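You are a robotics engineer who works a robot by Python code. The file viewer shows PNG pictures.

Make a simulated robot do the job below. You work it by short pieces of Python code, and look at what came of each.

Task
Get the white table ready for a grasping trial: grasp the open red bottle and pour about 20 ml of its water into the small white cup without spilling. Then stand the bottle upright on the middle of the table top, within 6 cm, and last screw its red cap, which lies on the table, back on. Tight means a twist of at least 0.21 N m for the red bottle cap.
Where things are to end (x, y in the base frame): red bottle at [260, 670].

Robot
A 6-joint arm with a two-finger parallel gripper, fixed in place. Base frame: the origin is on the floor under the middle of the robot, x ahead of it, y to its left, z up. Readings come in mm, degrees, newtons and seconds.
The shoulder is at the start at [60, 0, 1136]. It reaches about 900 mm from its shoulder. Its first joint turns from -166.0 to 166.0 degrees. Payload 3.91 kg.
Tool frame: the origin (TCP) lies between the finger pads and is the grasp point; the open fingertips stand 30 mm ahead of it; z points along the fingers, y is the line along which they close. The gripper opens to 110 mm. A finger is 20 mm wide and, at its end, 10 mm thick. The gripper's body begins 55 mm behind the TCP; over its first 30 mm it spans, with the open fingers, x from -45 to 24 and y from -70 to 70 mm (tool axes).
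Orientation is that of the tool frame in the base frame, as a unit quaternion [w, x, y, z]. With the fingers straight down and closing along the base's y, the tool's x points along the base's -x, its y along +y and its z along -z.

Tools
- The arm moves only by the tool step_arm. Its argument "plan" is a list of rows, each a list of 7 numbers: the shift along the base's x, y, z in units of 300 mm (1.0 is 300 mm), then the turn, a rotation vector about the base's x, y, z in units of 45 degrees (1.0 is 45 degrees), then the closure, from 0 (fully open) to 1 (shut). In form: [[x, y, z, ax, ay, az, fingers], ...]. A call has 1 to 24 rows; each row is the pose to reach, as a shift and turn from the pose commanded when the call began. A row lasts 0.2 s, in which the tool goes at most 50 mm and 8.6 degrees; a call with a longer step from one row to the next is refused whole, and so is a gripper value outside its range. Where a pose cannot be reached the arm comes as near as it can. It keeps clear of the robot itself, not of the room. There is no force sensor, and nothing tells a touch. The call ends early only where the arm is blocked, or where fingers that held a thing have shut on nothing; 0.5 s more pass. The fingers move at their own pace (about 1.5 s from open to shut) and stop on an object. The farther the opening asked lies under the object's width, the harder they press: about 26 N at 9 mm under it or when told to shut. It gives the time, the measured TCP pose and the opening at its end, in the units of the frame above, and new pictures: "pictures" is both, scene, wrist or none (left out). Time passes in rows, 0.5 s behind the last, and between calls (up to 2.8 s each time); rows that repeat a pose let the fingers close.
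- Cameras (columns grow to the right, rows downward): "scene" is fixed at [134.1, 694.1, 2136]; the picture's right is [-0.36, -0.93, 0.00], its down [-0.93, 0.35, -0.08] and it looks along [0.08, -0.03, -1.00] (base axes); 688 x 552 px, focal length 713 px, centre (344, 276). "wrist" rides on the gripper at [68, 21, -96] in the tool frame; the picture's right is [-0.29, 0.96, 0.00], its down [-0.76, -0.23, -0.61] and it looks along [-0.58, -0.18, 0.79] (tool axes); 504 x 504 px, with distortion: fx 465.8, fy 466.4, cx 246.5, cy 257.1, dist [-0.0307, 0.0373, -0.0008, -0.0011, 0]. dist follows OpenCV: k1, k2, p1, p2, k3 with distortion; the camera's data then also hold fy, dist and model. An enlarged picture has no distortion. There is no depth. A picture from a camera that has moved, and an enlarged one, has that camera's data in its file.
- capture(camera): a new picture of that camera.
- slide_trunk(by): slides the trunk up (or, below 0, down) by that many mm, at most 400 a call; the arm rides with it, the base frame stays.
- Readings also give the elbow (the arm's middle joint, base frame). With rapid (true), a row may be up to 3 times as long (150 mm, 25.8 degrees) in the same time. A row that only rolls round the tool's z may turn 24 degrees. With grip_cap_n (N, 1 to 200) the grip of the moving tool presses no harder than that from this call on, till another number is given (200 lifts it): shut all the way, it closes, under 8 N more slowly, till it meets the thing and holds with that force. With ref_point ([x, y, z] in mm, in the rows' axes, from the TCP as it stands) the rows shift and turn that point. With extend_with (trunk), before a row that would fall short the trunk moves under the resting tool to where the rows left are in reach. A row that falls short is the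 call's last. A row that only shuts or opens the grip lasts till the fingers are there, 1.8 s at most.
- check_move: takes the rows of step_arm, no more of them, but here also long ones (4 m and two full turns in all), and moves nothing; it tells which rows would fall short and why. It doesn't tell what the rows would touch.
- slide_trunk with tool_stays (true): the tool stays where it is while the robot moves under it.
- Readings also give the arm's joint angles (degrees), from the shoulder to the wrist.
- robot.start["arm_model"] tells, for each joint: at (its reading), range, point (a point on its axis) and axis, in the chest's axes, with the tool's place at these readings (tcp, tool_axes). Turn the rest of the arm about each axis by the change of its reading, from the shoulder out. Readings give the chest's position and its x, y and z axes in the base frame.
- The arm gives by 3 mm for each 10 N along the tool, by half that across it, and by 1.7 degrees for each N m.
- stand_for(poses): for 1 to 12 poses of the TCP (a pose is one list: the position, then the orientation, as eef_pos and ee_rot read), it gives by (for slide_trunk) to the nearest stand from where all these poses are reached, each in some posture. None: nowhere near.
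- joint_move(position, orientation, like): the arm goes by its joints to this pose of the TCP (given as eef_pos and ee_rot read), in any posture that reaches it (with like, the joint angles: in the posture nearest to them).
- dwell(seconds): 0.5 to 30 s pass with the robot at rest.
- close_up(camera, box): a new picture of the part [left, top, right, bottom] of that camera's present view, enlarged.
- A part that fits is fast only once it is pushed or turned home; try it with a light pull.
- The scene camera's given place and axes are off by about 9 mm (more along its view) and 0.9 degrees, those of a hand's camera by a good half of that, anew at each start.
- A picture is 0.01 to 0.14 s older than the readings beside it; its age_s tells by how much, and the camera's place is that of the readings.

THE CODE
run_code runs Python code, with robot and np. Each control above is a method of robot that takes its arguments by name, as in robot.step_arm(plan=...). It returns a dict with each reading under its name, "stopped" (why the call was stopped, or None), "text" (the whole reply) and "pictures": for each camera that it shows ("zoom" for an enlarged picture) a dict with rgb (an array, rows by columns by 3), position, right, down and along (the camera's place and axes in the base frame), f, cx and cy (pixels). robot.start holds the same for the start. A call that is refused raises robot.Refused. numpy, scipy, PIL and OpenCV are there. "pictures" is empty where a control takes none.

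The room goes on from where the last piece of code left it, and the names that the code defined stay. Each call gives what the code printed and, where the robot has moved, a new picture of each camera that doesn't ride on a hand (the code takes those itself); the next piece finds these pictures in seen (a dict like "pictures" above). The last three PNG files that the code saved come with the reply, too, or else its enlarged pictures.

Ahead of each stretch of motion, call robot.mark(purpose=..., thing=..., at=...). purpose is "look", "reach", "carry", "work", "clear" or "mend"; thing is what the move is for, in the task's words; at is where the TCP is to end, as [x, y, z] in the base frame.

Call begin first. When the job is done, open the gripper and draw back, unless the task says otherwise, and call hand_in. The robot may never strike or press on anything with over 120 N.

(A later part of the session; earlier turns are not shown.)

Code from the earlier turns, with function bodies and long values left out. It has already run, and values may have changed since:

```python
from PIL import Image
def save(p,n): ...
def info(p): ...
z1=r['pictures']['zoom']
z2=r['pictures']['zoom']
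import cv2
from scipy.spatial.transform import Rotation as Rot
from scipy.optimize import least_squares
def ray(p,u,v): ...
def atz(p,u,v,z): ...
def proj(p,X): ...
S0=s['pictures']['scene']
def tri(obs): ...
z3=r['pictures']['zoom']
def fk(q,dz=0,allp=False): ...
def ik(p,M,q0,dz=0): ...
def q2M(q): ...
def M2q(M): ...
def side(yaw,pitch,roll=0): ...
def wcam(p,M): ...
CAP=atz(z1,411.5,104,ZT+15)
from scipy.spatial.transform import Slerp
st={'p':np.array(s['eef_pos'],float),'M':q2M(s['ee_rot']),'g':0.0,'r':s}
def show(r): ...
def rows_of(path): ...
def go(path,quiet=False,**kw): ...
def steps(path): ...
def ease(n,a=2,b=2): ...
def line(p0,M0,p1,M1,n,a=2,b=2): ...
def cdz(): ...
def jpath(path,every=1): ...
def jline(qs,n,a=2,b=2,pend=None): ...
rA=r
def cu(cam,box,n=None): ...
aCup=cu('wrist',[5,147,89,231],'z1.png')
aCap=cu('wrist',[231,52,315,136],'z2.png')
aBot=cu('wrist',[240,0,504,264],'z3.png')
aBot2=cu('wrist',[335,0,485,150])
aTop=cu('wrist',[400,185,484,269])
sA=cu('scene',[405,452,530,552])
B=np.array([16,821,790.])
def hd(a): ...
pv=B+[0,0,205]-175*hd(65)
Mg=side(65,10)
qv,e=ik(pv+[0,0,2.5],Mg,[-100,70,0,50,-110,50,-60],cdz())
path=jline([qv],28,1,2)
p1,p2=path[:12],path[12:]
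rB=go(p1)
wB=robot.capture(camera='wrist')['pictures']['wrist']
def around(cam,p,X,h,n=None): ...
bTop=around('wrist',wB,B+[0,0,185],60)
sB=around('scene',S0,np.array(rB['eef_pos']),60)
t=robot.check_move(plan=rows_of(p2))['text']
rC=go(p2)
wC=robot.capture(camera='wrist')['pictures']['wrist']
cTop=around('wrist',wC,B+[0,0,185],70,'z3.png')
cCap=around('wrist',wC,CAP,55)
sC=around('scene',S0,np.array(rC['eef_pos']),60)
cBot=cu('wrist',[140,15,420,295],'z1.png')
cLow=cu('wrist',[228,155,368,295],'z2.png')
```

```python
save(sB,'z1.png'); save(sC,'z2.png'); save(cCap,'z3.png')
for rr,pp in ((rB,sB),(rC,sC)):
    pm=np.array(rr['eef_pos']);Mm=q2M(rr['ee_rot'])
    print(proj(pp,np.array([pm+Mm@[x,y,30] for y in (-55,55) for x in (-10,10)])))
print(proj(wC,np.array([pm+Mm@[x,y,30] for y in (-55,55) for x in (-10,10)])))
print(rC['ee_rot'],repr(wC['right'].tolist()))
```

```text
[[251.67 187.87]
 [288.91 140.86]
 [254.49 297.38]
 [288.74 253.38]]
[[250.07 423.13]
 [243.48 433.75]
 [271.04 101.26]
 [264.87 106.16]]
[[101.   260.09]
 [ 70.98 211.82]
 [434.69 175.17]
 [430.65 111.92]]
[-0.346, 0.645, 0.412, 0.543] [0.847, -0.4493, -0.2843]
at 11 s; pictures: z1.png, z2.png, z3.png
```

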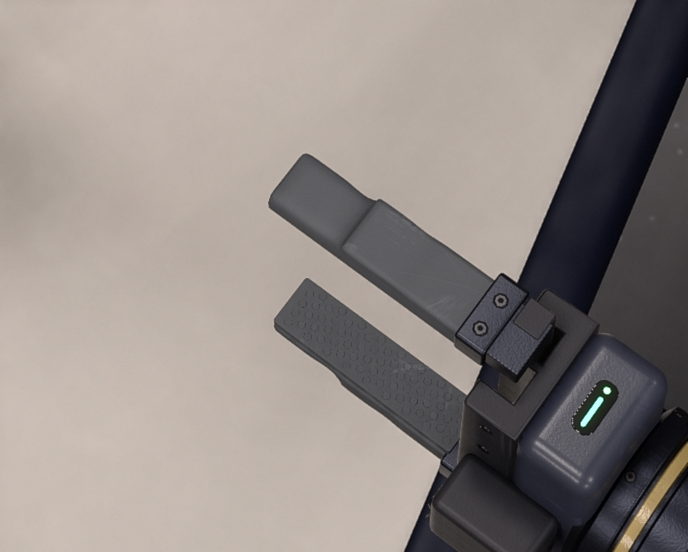

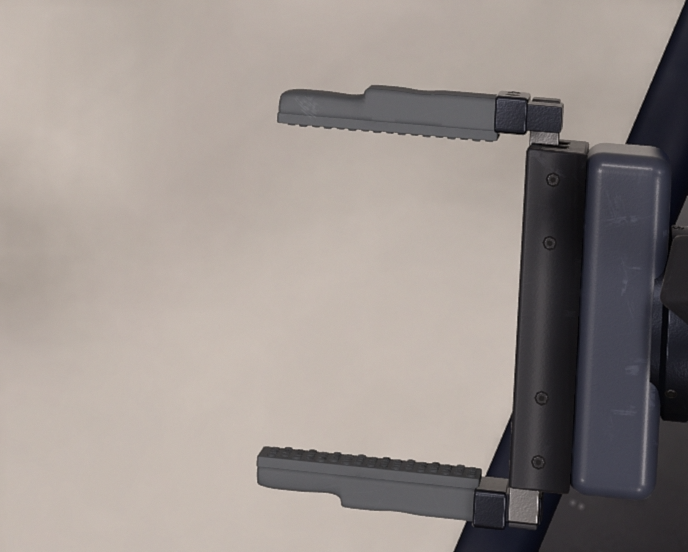

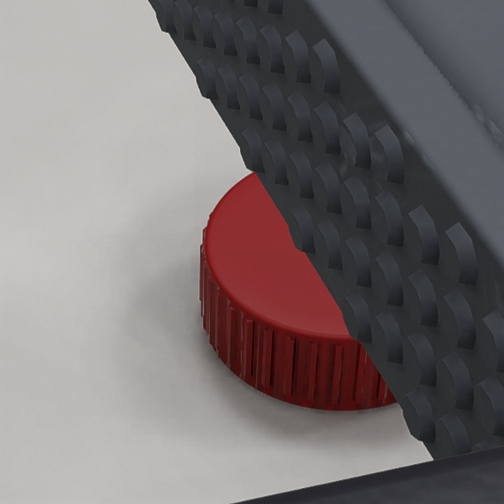

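```python
def pose(r): return np.array(r['eef_pos'],float),q2M(r['ee_rot'])
def corr(p,e):
    R=np.stack([p['right'],p['down'],p['along']],1); U,_,V=np.linalg.svd(R); R=U@V
    R2=R@Rot.from_rotvec(np.radians(e[3:6])).as_matrix()
    q={k:v for k,v in p.items()}; q.update(position=p['position']+R@e[:3],right=R2[:,0],down=R2[:,1],along=R2[:,2]); return q
P0=dict(ZT=790,bx=16,by=821,mz=984,mr=19,kz=966,kr=21,br=35,px=102,py=731,ph=18,pr=21,prt=20.5,ux=261,uy=482,uh=34,ur=23,ui=20,ub=23,fw=9,fz=30,fy=55.5)
def circ(n,P):
    return dict(mouth=(P['bx'],P['by'],P['mz'],P['mr']),collar=(P['bx'],P['by'],P['kz'],P['kr']),base=(P['bx'],P['by'],P['ZT']+1,P['br']),
      capt=(P['px'],P['py'],P['ZT']+P['ph'],P['prt']),capr=(P['px'],P['py'],P['ZT']+P['ph']-2,P['pr']),capb=(P['px'],P['py'],P['ZT'],P['prt']),
      cupo=(P['ux'],P['uy'],P['ZT']+P['uh'],P['ur']),cupi=(P['ux'],P['uy'],P['ZT']+P['uh'],P['ui']),cupb=(P['ux'],P['uy'],P['ZT']+.5,P['ub']))[n]
CO=[(cTop,'w','mouth',[(160,178),(172,151),(200,125),(250,101),(300,89),(335,88),(358,96),(368,110)]),
(cTop,'w','collar',[(182,292),(190,268),(396,199),(414,226)]),
(bTop,'w','mouth',[(125,224),(130,243),(160,285),(200,330),(240,367),(268,384)]),(bTop,'w','collar',[(203,132),(369,317)]),
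(aTop,'w','mouth',[(209,391),(260,389),(320,379)]),(aTop,'w','collar',[(145,250)]),
(z3,'s','collar',[(179,345),(300,222),(423,345),(305,471),(215,258),(388,433)]),(z3,'s','base',[(380,61),(300,79),(470,92),(520,150),(543,235)]),
(cLow,'w','base',[(180,440),(210,462),(260,472),(320,465),(380,437),(410,400)]),(aBot2,'w','base',[(80,112),(100,72),(140,33),(185,3)]),
(z1,'s','capr',[(364,104),(411,56),(459,104),(412,152)]),
(aCap,'w','capt',[(143,345),(165,367),(220,376),(290,365),(350,332),(380,298),(384,278)]),(aCap,'w','capb',[(122,232),(140,196),(190,162),(250,141),(300,139),(345,152)]),
(cCap,'w','capt',[(204,240),(220,202),(250,176)]),(cCap,'w','capb',[(205,335),(240,378),(290,402),(340,410),(390,405)]),
(z2,'s','cupo',[(278,274),(347,206),(416,274),(347,343)]),(z2,'s','cupi',[(286.5,274),(347,214.5),(407,274),(347,334.5)]),(z2,'s','cupb',[(269,290),(290,338),(338,356),(380,341)]),
(aCup,'w','cupo',[(135,338),(160,361),(250,375),(340,360),(383,326),(340,298),(265,292),(180,306)]),(aCup,'w','cupi',[(152,338),(250,367),(367,327),(265,300)]),(aCup,'w','cupb',[(120,178),(150,145),(230,127),(300,133),(350,153)])]
FO=[(sB,'s',rB,-1,1,(274,322)),(sB,'s',rB,1,1,(306,279)),(sB,'s',rB,-1,-1,(270,208)),(sC,'s',rC,-1,-1,(261,447)),(sC,'s',rC,1,-1,(257,457)),(sC,'s',rC,1,1,(277,122)),(sA,'s',rA,-1,-1,(378,86)),(sA,'s',rA,-1,1,(90,357)),
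(wC,'w',rC,-1,-1,(121,264)),(wC,'w',rC,1,-1,(97,224)),(wC,'w',rC,-1,1,(420,186)),(wC,'w',rC,1,1,(416,135))]
TH=np.linspace(0,2*np.pi,241)
def cpts(c): return np.stack([c[0]+c[3]*np.cos(TH),c[1]+c[3]*np.sin(TH),np.full_like(TH,c[2])],1)
def cres(cam,c,pts,X=None):
    if X is None: X=cpts(c)
    uv=proj(cam,X); a=uv[:-1];d=uv[1:]-a; o=[]
    for q in np.array(pts,float):
        t=np.clip(((q-a)*d).sum(1)/(d*d).sum(1),0,1); e=q-a-t[:,None]*d; n=np.linalg.norm(e,axis=1); i=n.argmin()
        o.append(n[i]*np.sign(d[i,0]*e[i,1]-d[i,1]*e[i,0]))
    return np.array(o)*((X.mean(0)-cam['position'])@cam['along'])/cam['f']
EXTRA=[]
def resid(x,verbose=False):
    E={'s':x[:6],'w':x[6:12]};P=dict(zip(P0,x[12:]));o=[]
    for p,k,n,pts in CO:
        e=cres(corr(p,E[k]),circ(n,P),pts); o+=list(e/0.4)
        if verbose: print(k,n,e)
    for p,k,r,sx,sy,uv in FO:
        pp,MM=pose(r);X=pp+MM@[sx*P['fw'],sy*P['fy'],P['fz']];c=corr(p,E[k]);e=(proj(c,X)[0]-uv)*((X-c['position'])@c['along'])/c['f'];o+=list(e/0.6)
        if verbose: print(k,'finger',e)
    for f in EXTRA: o+=list(f(E,P,verbose))
    o+=list(x[:6]/[7,7,18,.7,.7,.7])+list(x[6:12]/[4,4,10,.45,.45,.45])+[(P['fz']-30)/2,(P['fy']-55.5)/1,(P['fw']-9)/1.5]
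    return np.array(o)
def solve(verbose=True):
    global ES,EW,P,sol
    sol=least_squares(resid,np.r_[np.zeros(12),list(P0.values())],loss='soft_l1',f_scale=2,x_scale='jac')
    resid(sol.x,verbose); ES,EW=sol.x[:6],sol.x[6:12];P=dict(zip(P0,sol.x[12:]))
    sd=np.sqrt(np.diag(np.linalg.inv(sol.jac.T@sol.jac)))
    print(ES,EW,sd[:12]);print({k:(round(float(v),1),round(float(d),1)) for (k,v),d in zip(P.items(),sd[12:])})
solve()
```

```text
w mouth [ 0.11 -0.24 -0.01 -0.12 -0.24 -0.2  -0.24  0.05]
w collar [ 0.03  0.06  0.08 -0.29]
w mouth [-0.07  0.21  0.46  0.38  0.01  0.77]
w collar [-0.16  0.47]
w mouth [-0.16 -0.07  0.12]
w collar [0.06]
s collar [-0.33  0.43  0.16 -0.45  0.17 -0.23]
s base [ 0.14 -0.02  0.17  0.14  0.82]
w base [-0.03 -0.04 -0.67 -0.61  0.31  0.15]
w base [-0.17 -0.59 -0.38  0.45]
s capr [ 0.18 -0.12 -0.27  0.2 ]
w capt [ 0.24  0.26  0.15  0.31 -0.27 -0.3   0.  ]
w capb [-0.07 -0.01 -0.03  0.4   0.33  0.44]
w capt [-0.04 -0.27 -0.29]
w capb [ 0.18 -0.19 -0.32 -0.22  0.05]
s cupo [-0.13 -0.04 -0.2  -0.1 ]
s cupi [ 0.1   0.14 -0.14  0.1 ]
s cupb [ 0.17  0.14 -0.09  0.13]
w cupo [ 0.09 -0.04  0.58  0.31 -0.17  0.21  0.34  0.2 ]
w cupi [ 0.07 -0.07 -0.19 -0.17]
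w cupb [-0.26  0.08  0.42 -0.06 -0.36]
s finger [-0.47 -1.63]
s finger [-0.5  -1.02]
s finger [-0.83 -0.88]
s finger [1.93 0.18]
s finger [1.06 0.14]
s finger [1.07 0.81]
s finger [-1.23 -0.18]
s finger [ 0.   -0.63]
w finger [-0.26  0.16]
w finger [-0.17  0.37]
w finger [0.71 0.34]
w finger [0.62 0.55]
[ 6.48  0.71 -5.6   0.46 -0.57  0.3 ] [ -3.77  -3.26 -18.73  -0.43   0.38   0.4 ] [2.68 2.5  4.73 0.11 0.11 0.1  0.45 0.73 0.99 0.09 0.08 0.06]
{'ZT': (780.2, 0.9), 'bx': (23.7, 0.5), 'by': (829.4, 0.8), 'mz': (983.3, 0.3), 'mr': (17.8, 0.2), 'kz': (962.7, 0.4), 'kr': (21.0, 0.2), 'br': (32.9, 0.3), 'px': (113.8, 0.9), 'py': (735.9, 0.6), 'ph': (18.9, 0.4), 'pr': (21.0, 0.2), 'prt': (20.9, 0.2), 'ux': (272.1, 1.7), 'uy': (478.7, 1.0), 'uh': (35.6, 0.3), 'ur': (23.6, 0.2), 'ui': (20.5, 0.2), 'ub': (23.3, 0.2), 'fw': (9.4, 0.3), 'fz': (30.5, 0.7), 'fy': (56.0, 0.3)}
at 11 s; pictures: none, as the robot has not moved
```

```python
from scipy import ndimage as ndi
def redmask(p):
    a=p['rgb'].astype(float); m=(a[...,0]>1.5*a[...,1]+6)
    return ndi.binary_fill_holes(ndi.binary_closing(m,iterations=2))
c=corr(cBot,EW);m=redmask(cBot).astype(float)
prof=[]
for h in range(2,204,4):
    o=[]
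    for sgn in (-1,1):
        th=np.radians(65+sgn*np.linspace(20,160,60))
        for rr in np.arange(10,45,.1):
            X=np.stack([P['bx']+rr*np.cos(th),P['by']+rr*np.sin(th),np.full_like(th,P['ZT']+h)],1);uv=proj(c,X)
            if ndi.map_coordinates(m,[uv[:,1],uv[:,0]],order=1).min()<.5: break
        o.append(rr)
    prof.append((h,*o,np.mean(o)))
print(np.array(prof))
def oncyl(c,u,v,rad,ctr=None,far=False):
    ctr=np.array([P['bx'],P['by']]) if ctr is None else ctr
    d=ray(c,u,v);o=c['position'];a=d[:2]@d[:2];b=2*d[:2]@(o[:2]-ctr);cc=(o[:2]-ctr)@(o[:2]-ctr)-rad**2
    t=(-b+(1 if far else -1)*np.sqrt(b*b-4*a*cc))/2/a;return o+t*d
pr_=np.array(prof)
def hmark(c,u,v,dr=0,far=False):
    rad=33
    for i in range(5):
        h=oncyl(c,u,v,rad+dr,far=far)[2]-P['ZT'];rad=np.interp(h,pr_[:,0],pr_[:,3])
    return round(h,1)
c=corr(cLow,EW);print([hmark(c,*q) for q in [(237,393),(210,346),(206,294),(177,240),(168,186),(135,129),(125,66)]],'water',hmark(c,190,259,-1),hmark(c,260,62,-1,True))
c=corr(aBot2,EW);print([hmark(c,*q) for q in [(190,135),(216,189),(224,255),(251,313),(258,377),(285,436)]],'water',hmark(c,250,286,-1),hmark(c,290,372,-1,True))
```

```text
[[  2.    28.7   28.2   28.45]
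 [  6.    28.3   28.4   28.35]
 [ 10.    27.3   28.7   28.  ]
 [ 14.    26.7   28.7   27.7 ]
 [ 18.    26.7   28.8   27.75]
 [ 22.    27.2   29.4   28.3 ]
 [ 26.    28.    30.3   29.15]
 [ 30.    29.4   31.3   30.35]
 [ 34.    30.    31.5   30.75]
 [ 38.    30.3   31.8   31.05]
 [ 42.    30.2   32.    31.1 ]
 [ 46.    30.1   31.9   31.  ]
 [ 50.    27.8   31.8   29.8 ]
 [ 54.    25.9   31.1   28.5 ]
 [ 58.    24.3   29.5   26.9 ]
 [ 62.    23.3   28.2   25.75]
 [ 66.    23.2   27.7   25.45]
 [ 70.    23.8   27.4   25.6 ]
 [ 74.    24.4   26.5   25.45]
 [ 78.    24.9   25.5   25.2 ]
 [ 82.    24.7   25.    24.85]
 [ 86.    24.8   24.7   24.75]
 [ 90.    25.5   25.3   25.4 ]
 [ 94.    27.    26.5   26.75]
 [ 98.    29.    28.4   28.7 ]
 [102.    30.4   30.5   30.45]
 [106.    31.    31.    31.  ]
 [110.    31.3   31.2   31.25]
 [114.    31.4   31.4   31.4 ]
 [118.    31.4   31.5   31.45]
 [122.    31.5   31.7   31.6 ]
 [126.    31.6   31.7   31.65]
 [130.    31.5   31.8   31.65]
 [134.    31.7   31.9   31.8 ]
 [138.    32.1   32.4   32.25]
 [142.    32.1   32.9   32.5 ]
 [146.    31.9   32.5   32.2 ]
 [150.    30.6   31.4   31.  ]
 [154.    29.    29.7   29.35]
 [158.    27.5   28.3   27.9 ]
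 [162.    25.9   26.6   26.25]
 [166.    24.2   24.8   24.5 ]
 [170.    22.5   23.1   22.8 ]
 [174.    20.6   21.4   21.  ]
 [178.    19.3   20.2   19.75]
 [182.    20.6   21.1   20.85]
 [186.    18.7   18.5   18.6 ]
 [190.    17.6   18.1   17.85]
 [194.    18.2   18.1   18.15]
 [198.    17.6   18.2   17.9 ]
 [202.    17.7   18.7   18.2 ]]
[np.float64(28.5), np.float64(46.1), np.float64(58.7), np.float64(73.8), np.float64(90.2), np.float64(111.3), np.float64(127.4)] water 67.1 80.3
[np.float64(31.6), np.float64(47.7), np.float64(61.8), np.float64(78.3), np.float64(94.8), np.float64(112.6)] water 71.5 76.6
at 11 s; pictures: none, as the robot has not moved
```

```python
def unwarp(p,E,ctr,z0,z1,half=45,sc=5):
    c=corr(p,E);d=np.r_[ctr[:2]-c['position'][:2],0];d/=np.linalg.norm(d);rt=np.array([d[1],-d[0],0])
    zz,xx=np.meshgrid(np.arange(z1,z0,-1/sc),np.arange(-half,half,1/sc),indexing='ij')
    D=np.linalg.norm(ctr[:2]-c['position'][:2]); sn=xx.ravel()/D
    X=np.c_[np.tile(ctr[:2],(xx.size,1)),zz.ravel()]+(xx.ravel()*np.sqrt(1-sn**2))[:,None]*rt-(xx.ravel()*sn)[:,None]*d
    uv=proj(c,X).astype(np.float32)
    return cv2.remap(np.ascontiguousarray(p['rgb']).astype(np.uint8),uv[:,0].reshape(xx.shape),uv[:,1].reshape(xx.shape),cv2.INTER_CUBIC)
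ctr=np.array([P['bx'],P['by']])
cMid=cu('wrist',[195,75,355,235])
ims=[unwarp(p,EW,ctr,P['ZT']-5,P['ZT']+210) for p in (aBot,aBot2,wB,cBot)]
for im in ims:
    for h in range(0,210,10): cv2.line(im,(0,(210-h)*5),(25,(210-h)*5),(0,255,0),1); cv2.putText(im,str(h),(0,(210-h)*5-2),0,.4,(0,255,0))
    for x in (-33,33):
        for y in range(0,1075,20): cv2.line(im,((45+x)*5,y),((45+x)*5,y+4),(0,255,255),1)
Image.fromarray(np.hstack(ims)).save('z1.png')
```

```text
at 11 s; pictures: z1.png
```

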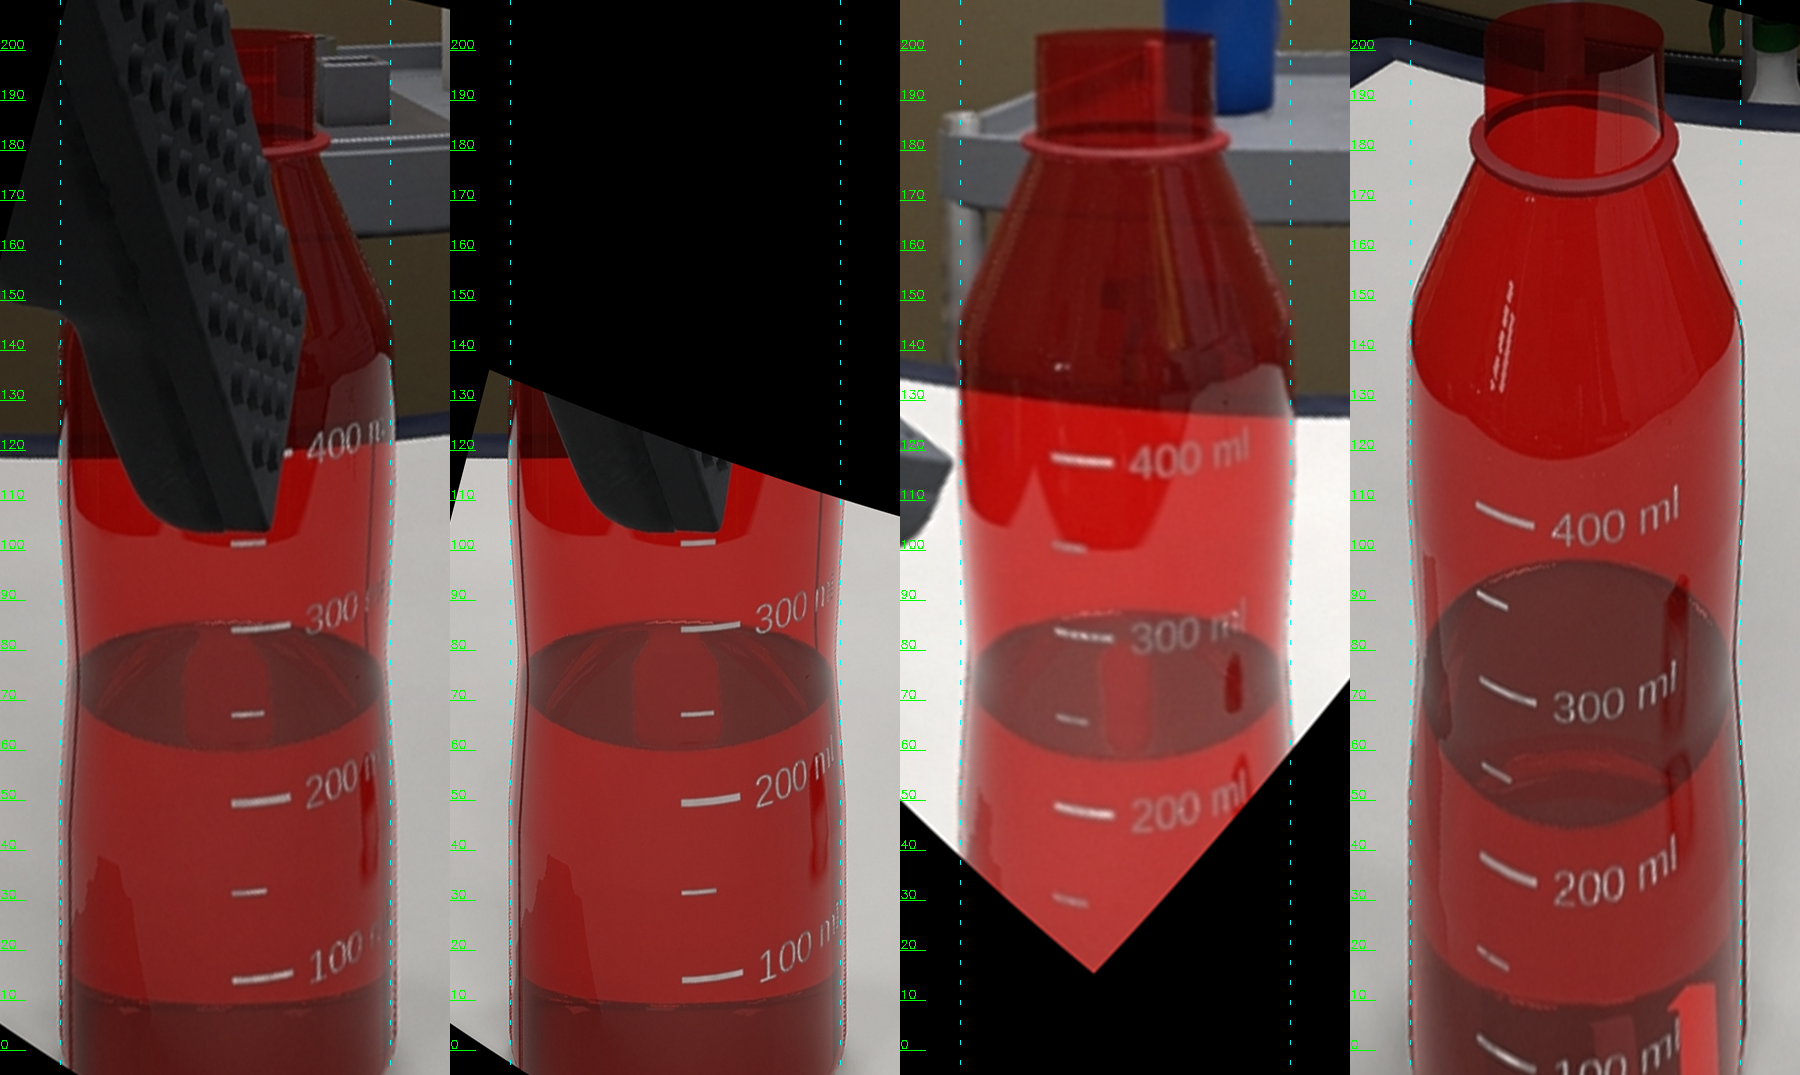

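```python
def sync():
    st['p'],st['M']=pose(st['r'])
def bez(pts,t):
    pts=[np.array(p,float) for p in pts]
    while len(pts)>1: pts=[a+(b-a)*t for a,b in zip(pts,pts[1:])]
    return pts[0]
def tilt(u,th): return Rot.from_rotvec(np.radians(th)*np.cross([0,0,1],hd(u))).as_matrix()
Mg=side(65,10); W=np.array([P['bx'],P['by'],P['ZT']+75]); pg=W-8*Mg[:,2]
print(ik(pg,Mg,qv,cdz()))
for u,yg in ((-20,30),(-10,38),(-30,25),(0,45)):
    M=tilt(u,84)@side(yg,10); a=tilt(u,84)@[0,0,1]
    lip=np.array([P['ux'],P['uy'],P['ZT']+56])-8*hd(u)
    p=lip-18*tilt(u,84)@hd(u)-128*a-8*M[:,2]
    print(u,yg,p,np.degrees(np.arcsin(-M[2,2])),ik(p,M,[-80,40,0,90,-60,40,-20],cdz()))
for yg in (35,45): print(ik(np.array([260,670,856.]),side(yg,10),qv,cdz()))
sync()
sl=Slerp([0,1],Rot.from_matrix([st['M'],Mg]))
path=[(bez([st['p'],pg-140*hd(65)+[0,0,45],pg-90*hd(65)+[0,0,8],pg],t),sl(t).as_matrix()) for t in ease(11,2,3)]
print(steps(path).max(0)); t=robot.check_move(plan=rows_of(path))['text']; assert 'every row' in t,t
robot.mark(purpose='reach',thing='red bottle',at=[float(x) for x in pg])
rD=go(path)
wD=robot.capture(camera='wrist')['pictures']['wrist']; save(wD,'z1.png')
sD=around('scene',S0,np.array(rD['eef_pos']),50,'z2.png')
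```

```text
(array([-101.13,   89.57,    0.  ,   27.12, -109.19,   37.94,  -58.96]), np.float64(2.459184412823668e-11))
-20 30 [141.95 519.65 845.94] 40.36883924883498 (array([ -83.89,   49.22,    0.  ,  105.65, -164.  ,   24.55,   79.86]), np.float64(8.062226481576907))
-10 38 [136.82 496.61 846.15] 42.338263498349114 (array([-78.34,  47.46,   0.  , 109.58, -17.03, -25.26, -80.12]), np.float64(4.693800825791797e-13))
-30 25 [150.88 541.24 845.4 ] 35.44486842310252 (array([ -85.89,   52.72,    0.  ,  102.28, -151.34,   31.43,   75.32]), np.float64(7.063253212060091e-13))
0 45 [135.74 473.13 846.45] 45.291951686592704 (array([-73.83,  45.61,   0.  , 111.38, -42.88, -25.22, -66.21]), np.float64(1.70015939933883e-11))
(array([ -86.48,   75.66,    0.  ,   60.97, -112.96,   56.81,  -39.94]), np.float64(2.697807739907987e-13))
(array([ -83.86,   73.25,    0.  ,   67.52, -128.08,   51.72,  -30.36]), np.float64(6.136106553038724e-13))
[31.04  0.02]
t 14.4 pos [20.8, 823.6, 857.1] err [0.4 1.3 0.5] rot err [ 0.05 -0.06 -0.1 ] open 110.0 q [-101.0, 89.4, 0.0, 27.2, -109.2, 37.9, -59.0] chest [-1.2, 2.8, 1036.1] stopped None
at 14 s; pictures: scene, z1.png, z2.png
```

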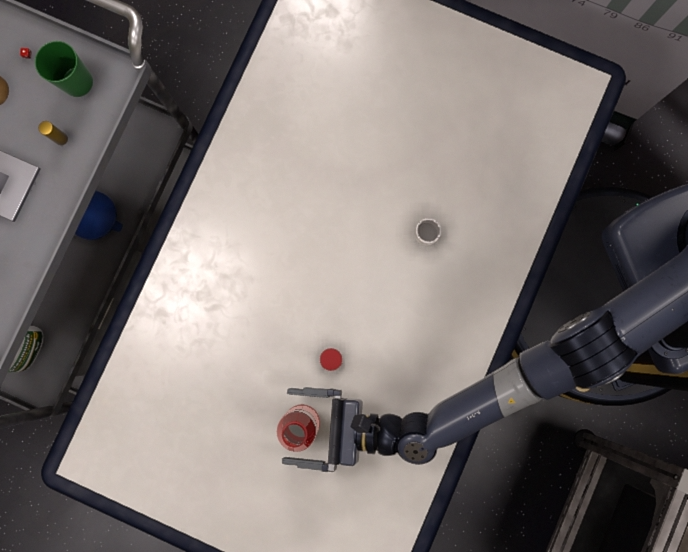

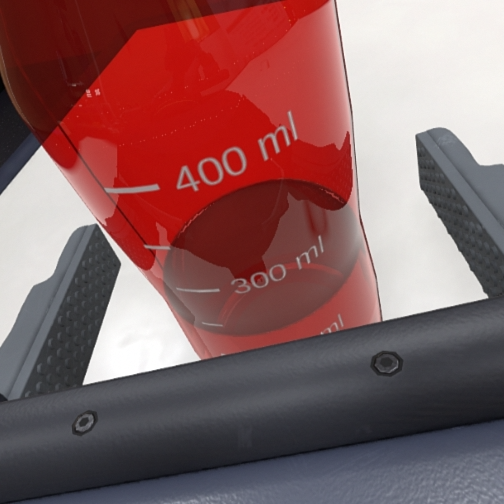

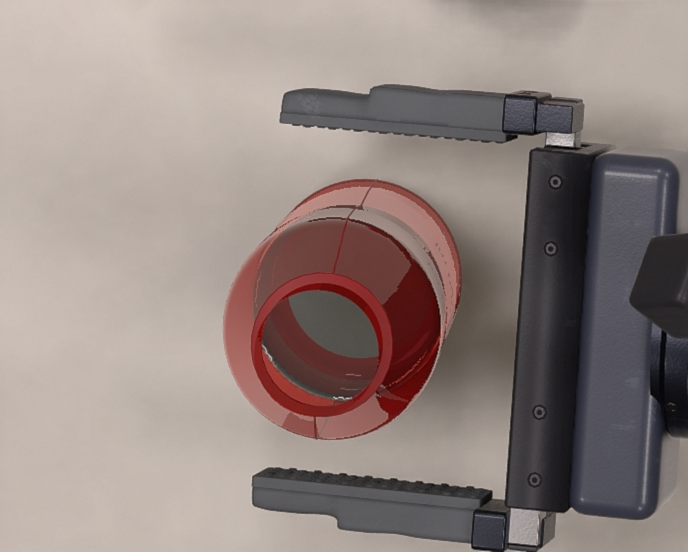

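```python
FO+=[(sD,'s',rD,-1,-1,(257,467)),(sD,'s',rD,1,-1,(252,477)),(sD,'s',rD,1,1,(279,122))]
PTS=[[(cLow,(97,66)),(wD,(105,188))],[(cLow,(154,62)),(wD,(158,187))],[(cLow,(143,186)),(aBot2,(282,369)),(wD,(174,288))],[(cLow,(195,184)),(aBot2,(235,388)),(wD,(219,290))],[(cLow,(190,240)),(aBot2,(238,318)),(wD,(223,325))]]
def ex1(E,P,v):
    o=[]
    for ob in PTS:
        cs=[(corr(p,E['w']),*uv) for p,uv in ob];X,_=tri(cs)
        e=np.concatenate([(proj(c,X)[0]-[u,w])*((X-c['position'])@c['along'])/c['f'] for c,u,w in cs]);o+=list(e/.4)
        if v: print('mark',X[2]-P['ZT'],np.hypot(X[0]-P['bx'],X[1]-P['by']),e)
    return o
EXTRA=[ex1]
P0=dict(P); solve()
def overlay(p,E,curves,n,sc=2):
    c=corr(p,E);im=cv2.resize(np.ascontiguousarray(p['rgb']).astype(np.uint8),None,fx=sc,fy=sc,interpolation=cv2.INTER_CUBIC)
    for X in curves:
        for u,v in proj(c,X)[::3]:
            if abs(u)<3000 and abs(v)<3000: cv2.circle(im,(int(round((u+.5)*sc-.5)),int(round((v+.5)*sc-.5))),1,(0,255,0),-1)
    Image.fromarray(im).save(n)
PROF=[(3,33.5),(45,33.5),(75,31.2),(105,33.5),(143,33.5),(182.5,21),(203,17.8)]
overlay(wD,EW,[cpts((P['bx'],P['by'],P['ZT']+h,r_)) for h,r_ in PROF[:5]],'z1.png')
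overlay(sD,ES,[cpts((P['bx'],P['by'],P['ZT']+h,r_)) for h,r_ in PROF],'z2.png')
pp,MM=pose(rD);print(MM.T@(np.array([P['bx'],P['by'],P['ZT']+75])-pp))
dLev=cu('wrist',[140,150,380,390])
```

```text
w mouth [ 0.11 -0.27 -0.05 -0.17 -0.27 -0.22 -0.24  0.08]
w collar [ 0.01  0.01  0.07 -0.27]
w mouth [-0.1   0.24  0.49  0.42  0.06  0.79]
w collar [-0.14  0.53]
w mouth [-0.17 -0.11  0.1 ]
w collar [0.04]
s collar [-0.24  0.38  0.08 -0.38  0.19 -0.24]
s base [ 0.11 -0.08  0.22  0.24  0.98]
w base [-0.06 -0.09 -0.72 -0.65  0.31  0.21]
w base [-0.26 -0.62 -0.35  0.51]
s capr [ 0.13 -0.14 -0.21  0.22]
w capt [ 0.25  0.23  0.13  0.31 -0.24 -0.22  0.13]
w capb [-0.08 -0.03 -0.04  0.39  0.35  0.51]
w capt [-0.1  -0.33 -0.33]
w capb [ 0.1  -0.25 -0.35 -0.2   0.11]
s cupo [-0.11 -0.05 -0.23 -0.11]
s cupi [ 0.11  0.14 -0.17  0.09]
s cupb [ 0.16  0.14 -0.08  0.15]
w cupo [ 0.11 -0.04  0.6   0.33 -0.18  0.2   0.35  0.22]
w cupi [ 0.09 -0.05 -0.2  -0.16]
w cupb [-0.27  0.09  0.42 -0.07 -0.36]
s finger [-0.67 -1.77]
s finger [-0.73 -1.12]
s finger [-0.88 -1.12]
s finger [1.57 0.29]
s finger [0.74 0.25]
s finger [0.84 0.64]
s finger [-0.87 -0.1 ]
s finger [ 0.14 -0.42]
w finger [-0.17  0.1 ]
w finger [-0.05  0.37]
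w finger [0.93 0.21]
w finger [0.85 0.5 ]
s finger [2.96 0.16]
s finger [-0.38 -0.32]
s finger [-0.26  0.25]
mark 128.7723613391138 33.0695126161348 [-0.03 -0.26  0.04  0.26]
mark 127.80872403925912 32.06543475074592 [-0.   -0.01  0.    0.01]
mark 97.18752510811214 32.80355423310506 [-0.13  0.04  0.01  0.06  0.13  0.01]
mark 96.72878875668675 32.551641295436454 [ 0.29  0.17  0.11  0.03 -0.21 -0.09]
mark 80.85596825026244 31.902216417277074 [ 0.42  0.16  0.15  0.03 -0.31 -0.07]
[ 5.27  1.95 -0.33  0.46 -0.51  0.25] [ -4.13  -3.61 -17.9   -0.47   0.45   0.43] [2.58 2.29 2.45 0.11 0.11 0.09 0.35 0.39 0.68 0.05 0.06 0.06]
{'ZT': (781.0, 0.5), 'bx': (23.4, 0.4), 'by': (828.8, 0.5), 'mz': (983.4, 0.3), 'mr': (17.7, 0.2), 'kz': (962.8, 0.4), 'kr': (20.9, 0.1), 'br': (32.7, 0.3), 'px': (113.1, 0.6), 'py': (735.7, 0.4), 'ph': (18.9, 0.4), 'pr': (20.9, 0.2), 'prt': (20.7, 0.2), 'ux': (270.8, 1.1), 'uy': (479.7, 0.6), 'uh': (35.5, 0.3), 'ur': (23.5, 0.2), 'ui': (20.4, 0.2), 'ub': (23.1, 0.2), 'fw': (9.3, 0.3), 'fz': (30.9, 0.5), 'fy': (55.9, 0.2)}
[-0.09  0.14  5.85]
at 14 s; pictures: z1.png, z2.png
```

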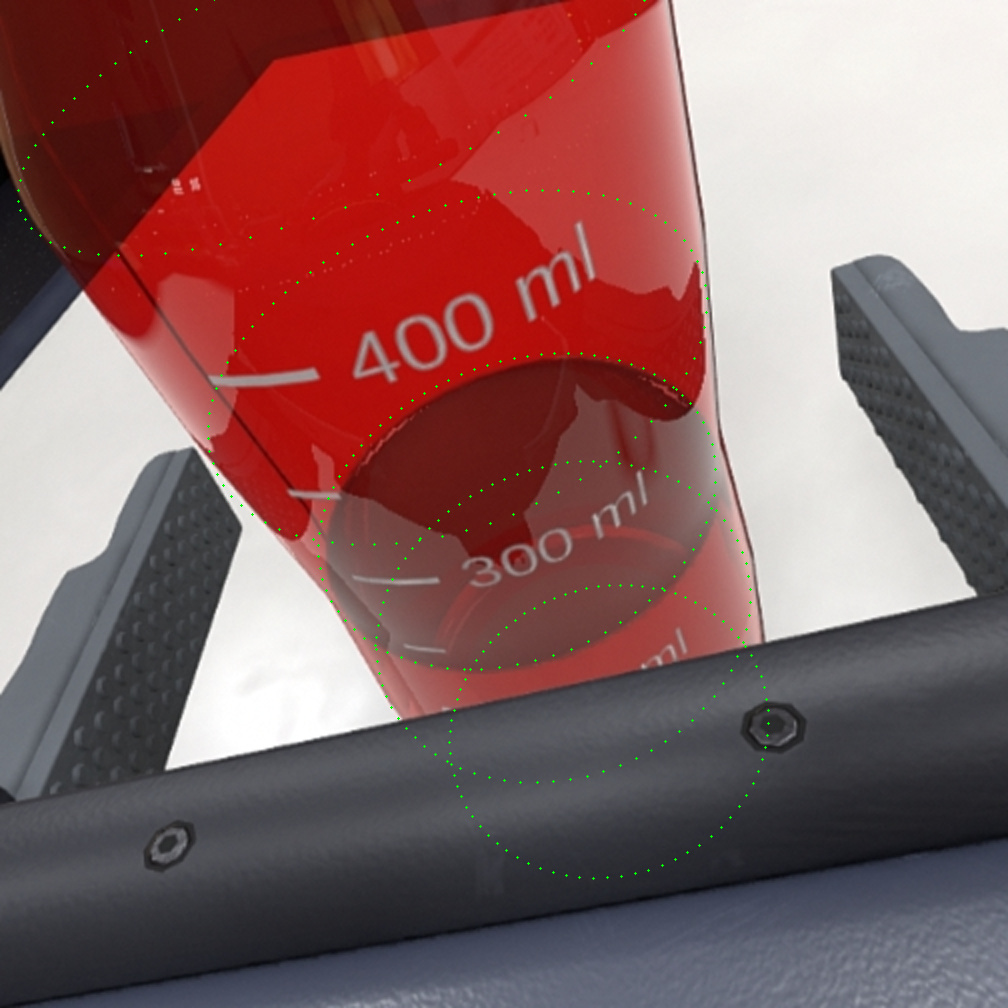

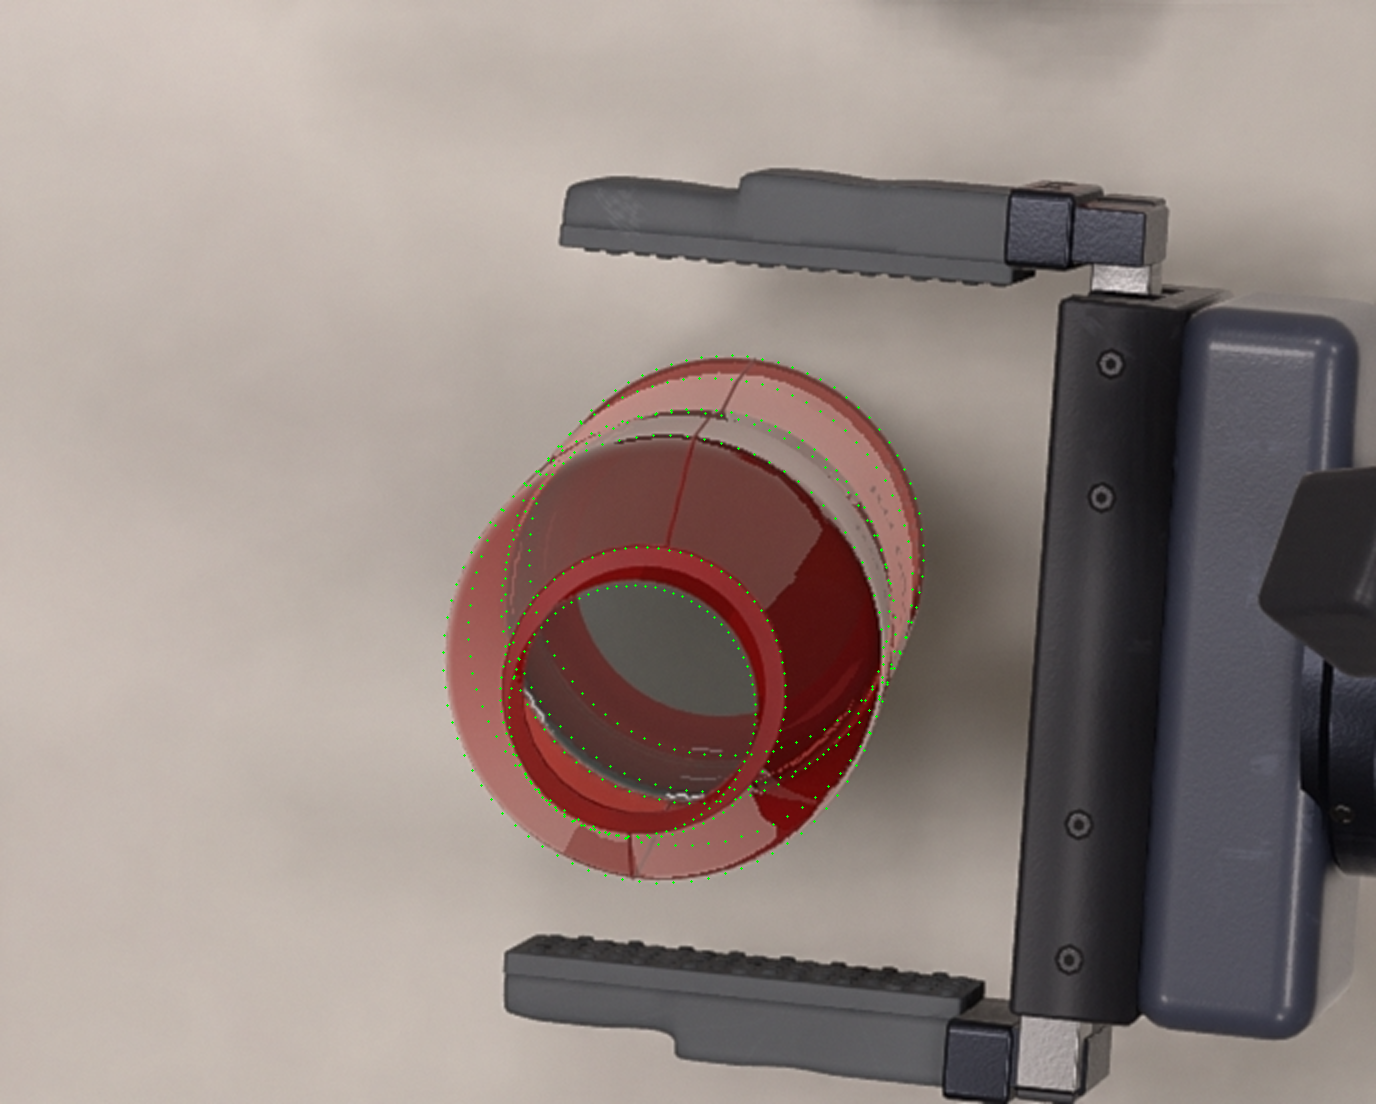

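```python
rG=go([(st['p'],st['M'],1.0)],grip_cap_n=20)
wG=robot.capture(camera='wrist')['pictures']['wrist']
overlay(wG,EW,[cpts((P['bx'],P['by'],P['ZT']+h,r_)) for h,r_ in PROF[:5]],'z1.png')
sG=around('scene',S0,np.array(rG['eef_pos']),50)
overlay(sG,ES,[cpts((P['bx'],P['by'],P['ZT']+h,r_)) for h,r_ in PROF],'z2.png')
HB=P['mz']-P['ZT']
hh=np.arange(0.5,HB,0.25); ri=np.interp(hh,[0,3,45,74,103,143,180,HB],[31,33,33,30.7,33,33,17.3,17.3])
def volu(h): return (np.pi*ri**2)[hh<h].sum()*.25/1000
def volt(th,head=0):
    t=np.radians(th); d=((HB-hh)*np.cos(t)+head)/np.sin(t)-17.3
    x=np.clip(d/ri,-1,1); return (ri**2*(np.arccos(-x)+x*np.sqrt(1-x*x))).sum()*.25/1000
print([round(volu(h)) for h in (73.5,80.5,96.8,128)])
print([(t,round(volt(t))) for t in np.arange(78,88,.5)])
```

```text
t 16.2 pos [20.4, 823.9, 857.4] err [0.  1.6 0.8] rot err [-0.12  0.21 -0.11] open 66.5 q [-101.0, 89.3, 0.0, 27.0, -108.7, 37.7, -59.3] chest [-1.2, 2.8, 1036.1] stopped None
[243, 264, 316, 422]
[(np.float64(78.0), 352), (np.float64(78.5), 342), (np.float64(79.0), 331), (np.float64(79.5), 321), (np.float64(80.0), 310), (np.float64(80.5), 299), (np.float64(81.0), 287), (np.float64(81.5), 276), (np.float64(82.0), 265), (np.float64(82.5), 254), (np.float64(83.0), 242), (np.float64(83.5), 231), (np.float64(84.0), 220), (np.float64(84.5), 209), (np.float64(85.0), 198), (np.float64(85.5), 187), (np.float64(86.0), 176), (np.float64(86.5), 165), (np.float64(87.0), 154), (np.float64(87.5), 143)]
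at 16 s; pictures: scene, z1.png, z2.png
```

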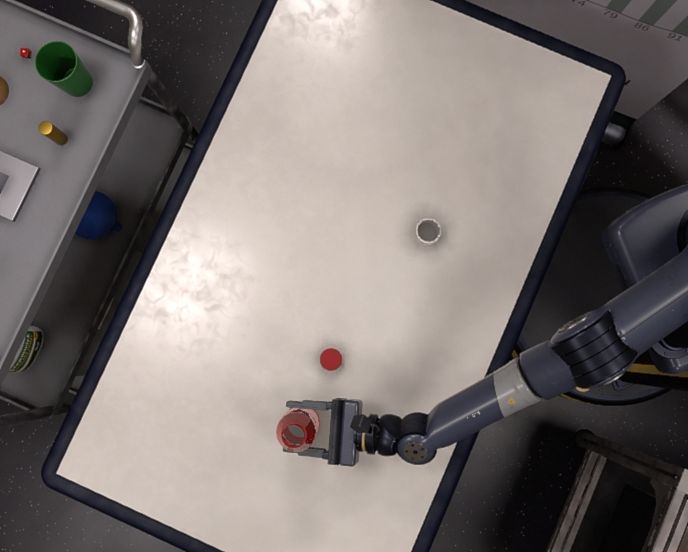

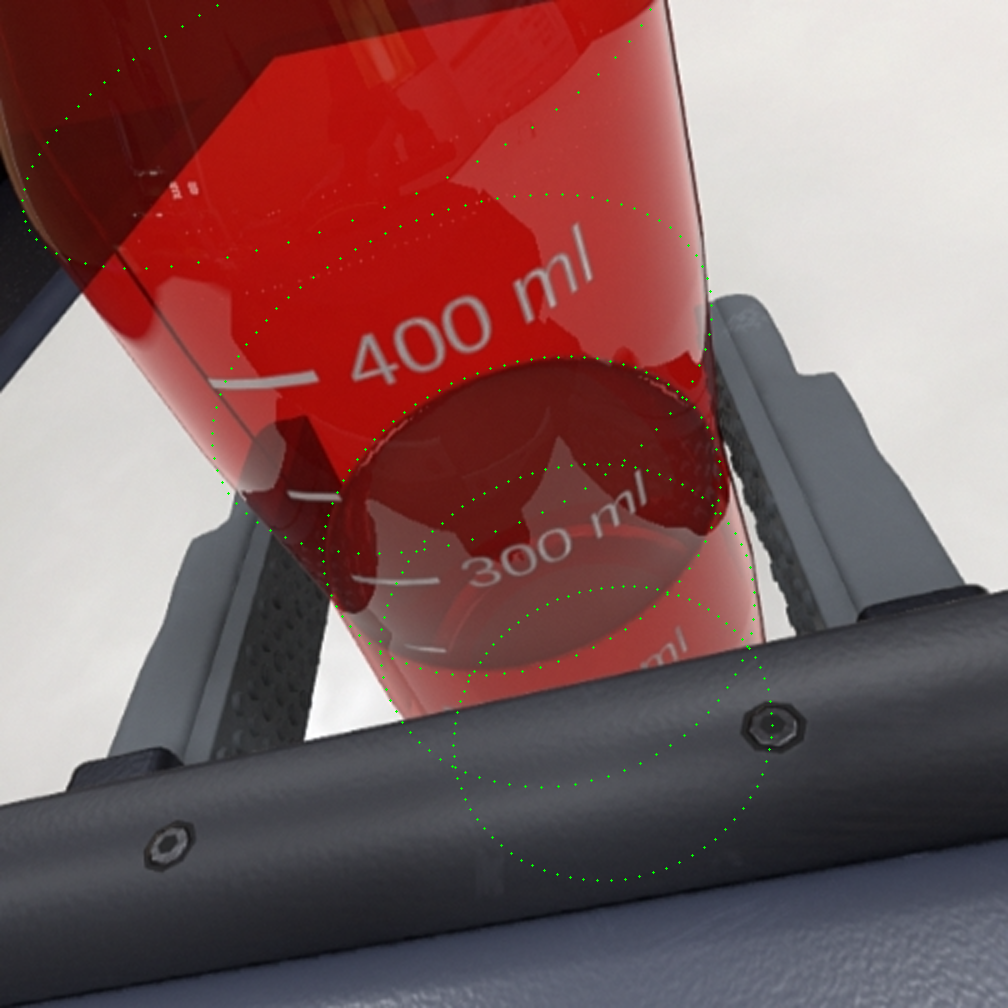

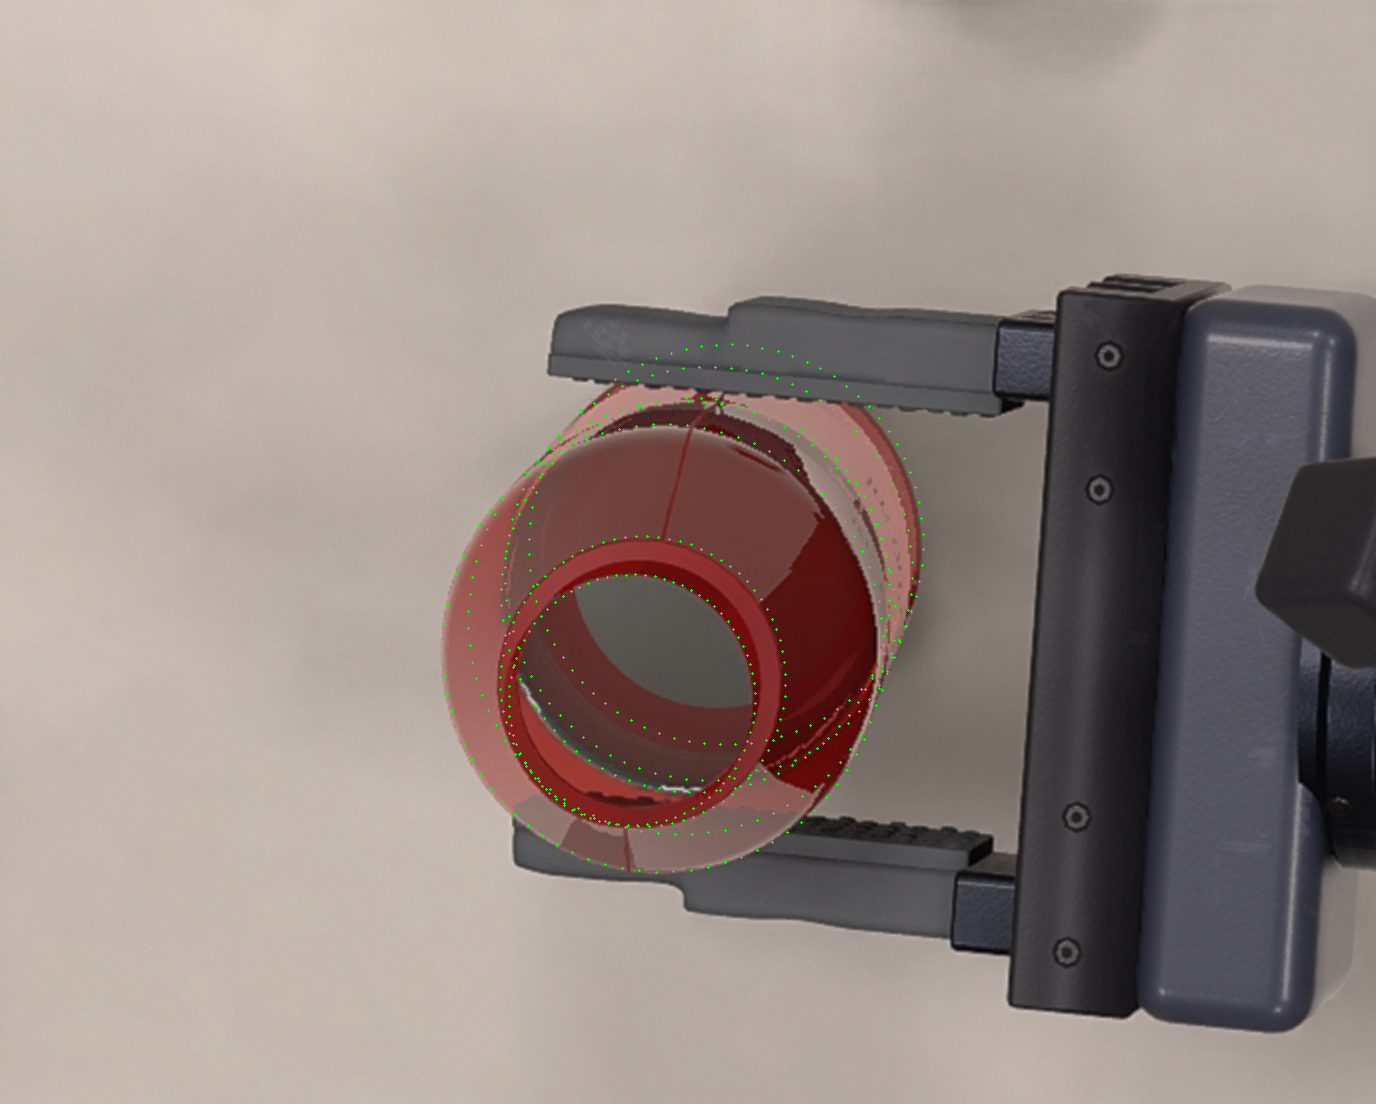

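```python
p0=(pose(rD)[0]+pose(rG)[0])/2; W0=np.array([P['bx'],P['by'],P['ZT']+75]); OFF=W0-p0
print(OFF, st['p'])
gLev=cu('wrist',[140,150,380,390])
def tool_from(Wc,Rb): return Wc-Rb@OFF,Rb@Mg
def Rbot(u,yg,th): return tilt(u,th)@Rot.from_euler('z',yg-65,degrees=True).as_matrix()
def pourW(u,yg,th,lip):
    T=tilt(u,th); return lip-17.5*T@hd(u)-(HB-75)*T[:,2]
def pourpose(u,yg,th,lip): return tool_from(pourW(u,yg,th,lip),Rbot(u,yg,th))
def liph(th,cl): return HB*np.cos(np.radians(th))+16*np.sin(np.radians(th))+cl
GP=np.array([[x,y,z] for x in (-10,10) for y in (-44,44) for z in (31,)]+[[x,y,z] for x in (-10,10) for y in (-49,49) for z in (3,-50)]+[[x,y,z] for x in (-45,24) for y in (-70,70) for z in (-48,-95)])
def clear(p,M):
    Rb=M@Mg.T;Wc=p+Rb@OFF;a=Rb[:,2]
    return round(Wc[2]-75*a[2]-33.7*np.sqrt(max(0,1-a[2]**2))-P['ZT'],1),round((p+GP@M.T)[:,2].min()-P['ZT'],1)
for u,yg in ((-40,10),(-40,20),(-45,20),(-50,15),(-35,25)):
    q=np.array([-85,60,0,90,-120,50,20.]);print(u,yg)
    for th in (60,70,80,84,87):
        lip=np.array([P['ux'],P['uy'],P['ZT']+max(55,liph(th,14))])-8*hd(u)
        p,M=pourpose(u,yg,th,lip);q,e=ik(p,M,q,cdz());print('  ',th,p,q,round(e,1),clear(p,M))
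cupBox=[428-57,231-46,428+57,231+46]
cup0=cu('scene',cupBox,'z1.png'); info(cup0)
```

```text
[ 2.76  5.   -1.24] [ 20.36 822.28 856.63]
-40 10
   60 [170.13 558.81 865.57] [-91.99  53.53   0.    87.79 -85.81  39.04   5.39] 0.0 (np.float64(13.8), np.float64(31.7))
   70 [165.61 562.6  856.29] [-90.37  53.28   0.    90.12 -94.69  32.07  20.34] 0.0 (np.float64(13.8), np.float64(21.0))
   80 [164.02 563.94 845.14] [ -88.23   53.76    0.     92.69 -111.38   26.73   42.53] 0.0 (np.float64(13.8), np.float64(10.1))
   84 [164.22 563.77 844.17] [ -87.23   53.63    0.     93.84 -119.74   25.34   52.81] 0.0 (np.float64(17.7), np.float64(9.5))
   87 [164.68 563.38 850.84] [ -86.42   52.52    0.     94.91 -125.22   24.21   59.51] 0.0 (np.float64(28.2), np.float64(15.7))
-40 20
   60 [170.03 558.08 864.9 ] [ -92.38   55.      0.     92.52 -107.32   42.56   24.24] 0.0 (np.float64(13.8), np.float64(30.8))
   70 [165.41 561.95 855.56] [ -91.14   55.49    0.     93.99 -116.78   39.27   40.48] 0.0 (np.float64(13.8), np.float64(20.0))
   80 [163.72 563.37 844.38] [ -89.44   56.66    0.     95.66 -129.48   38.06   59.55] 0.0 (np.float64(13.8), np.float64(9.0))
   84 [163.88 563.24 843.4 ] [ -88.63   56.74    0.     96.51 -134.73   38.05   67.11] 0.0 (np.float64(17.7), np.float64(8.6))
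   87 [164.31 562.88 850.07] [ -87.98   55.72    0.     97.47 -138.08   37.7    71.96] 0.0 (np.float64(28.2), np.float64(15.1))
-45 20
   60 [177.21 566.23 864.53] [ -92.74   57.61    0.     90.25 -108.5    47.52   27.01] 0.0 (np.float64(13.8), np.float64(30.8))
   70 [172.9  570.54 855.16] [ -91.85   58.34    0.     91.44 -116.21   45.24   42.15] 0.0 (np.float64(13.8), np.float64(20.0))
   80 [171.29 572.15 843.96] [ -90.6    59.66    0.     92.86 -126.02   44.67   59.13] 0.0 (np.float64(13.8), np.float64(9.1))
   84 [171.42 572.03 842.98] [ -89.99   59.78    0.     93.66 -130.     44.79   65.77] 0.0 (np.float64(17.7), np.float64(8.6))
   87 [171.8  571.64 849.64] [ -89.49   58.78    0.     94.64 -132.51   44.58   70.02] 0.0 (np.float64(28.2), np.float64(15.4))
-50 15
   60 [185.1  574.06 864.53] [ -92.88   59.15    0.     85.89 -101.16   49.55   22.41] 0.0 (np.float64(13.8), np.float64(30.8))
   70 [181.19 578.73 855.16] [ -92.12   59.75    0.     87.26 -108.24   46.75   37.14] 0.0 (np.float64(13.8), np.float64(20.0))
   80 [179.73 580.47 843.96] [ -91.04   60.88    0.     88.94 -117.58   45.48   53.94] 0.0 (np.float64(13.8), np.float64(9.1))
   84 [179.84 580.34 842.98] [ -90.52   60.93    0.     89.85 -121.46   45.34   60.6 ] 0.0 (np.float64(17.7), np.float64(8.6))
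   87 [180.19 579.92 849.64] [ -90.09   59.92    0.     90.92 -123.89   45.04   64.84] 0.0 (np.float64(28.2), np.float64(15.4))
-35 25
   60 [163.58 549.   864.9 ] [ -91.86   53.59    0.     96.59 -116.     40.88   29.53] 0.0 (np.float64(13.8), np.float64(30.8))
   70 [158.65 552.46 855.56] [ -90.45   54.23    0.     97.82 -126.28   38.24   46.29] 0.0 (np.float64(13.8), np.float64(20.0))
   80 [156.84 553.72 844.38] [ -88.53   55.61    0.     99.17 -139.37   37.89   65.39] 0.0 (np.float64(13.8), np.float64(9.0))
   84 [157.01 553.6  843.4 ] [ -87.62   55.76    0.     99.87 -144.63   38.18   72.8 ] 0.0 (np.float64(17.7), np.float64(8.6))
   87 [157.47 553.28 850.07] [ -86.89   54.76    0.    100.71 -148.06   37.94   77.63] 0.0 (np.float64(28.2), np.float64(15.1))
{'position': array([ 134.1,  694.1, 2136. ]), 'right': array([-0.36, -0.93,  0.  ]), 'down': array([-0.93,  0.35, -0.08]), 'along': array([ 0.08, -0.03, -1.  ]), 'f': 4279.5, 'cx': -160.0, 'cy': 546.0, 'age_s': 0.02}
at 16 s; pictures: z1.png
```

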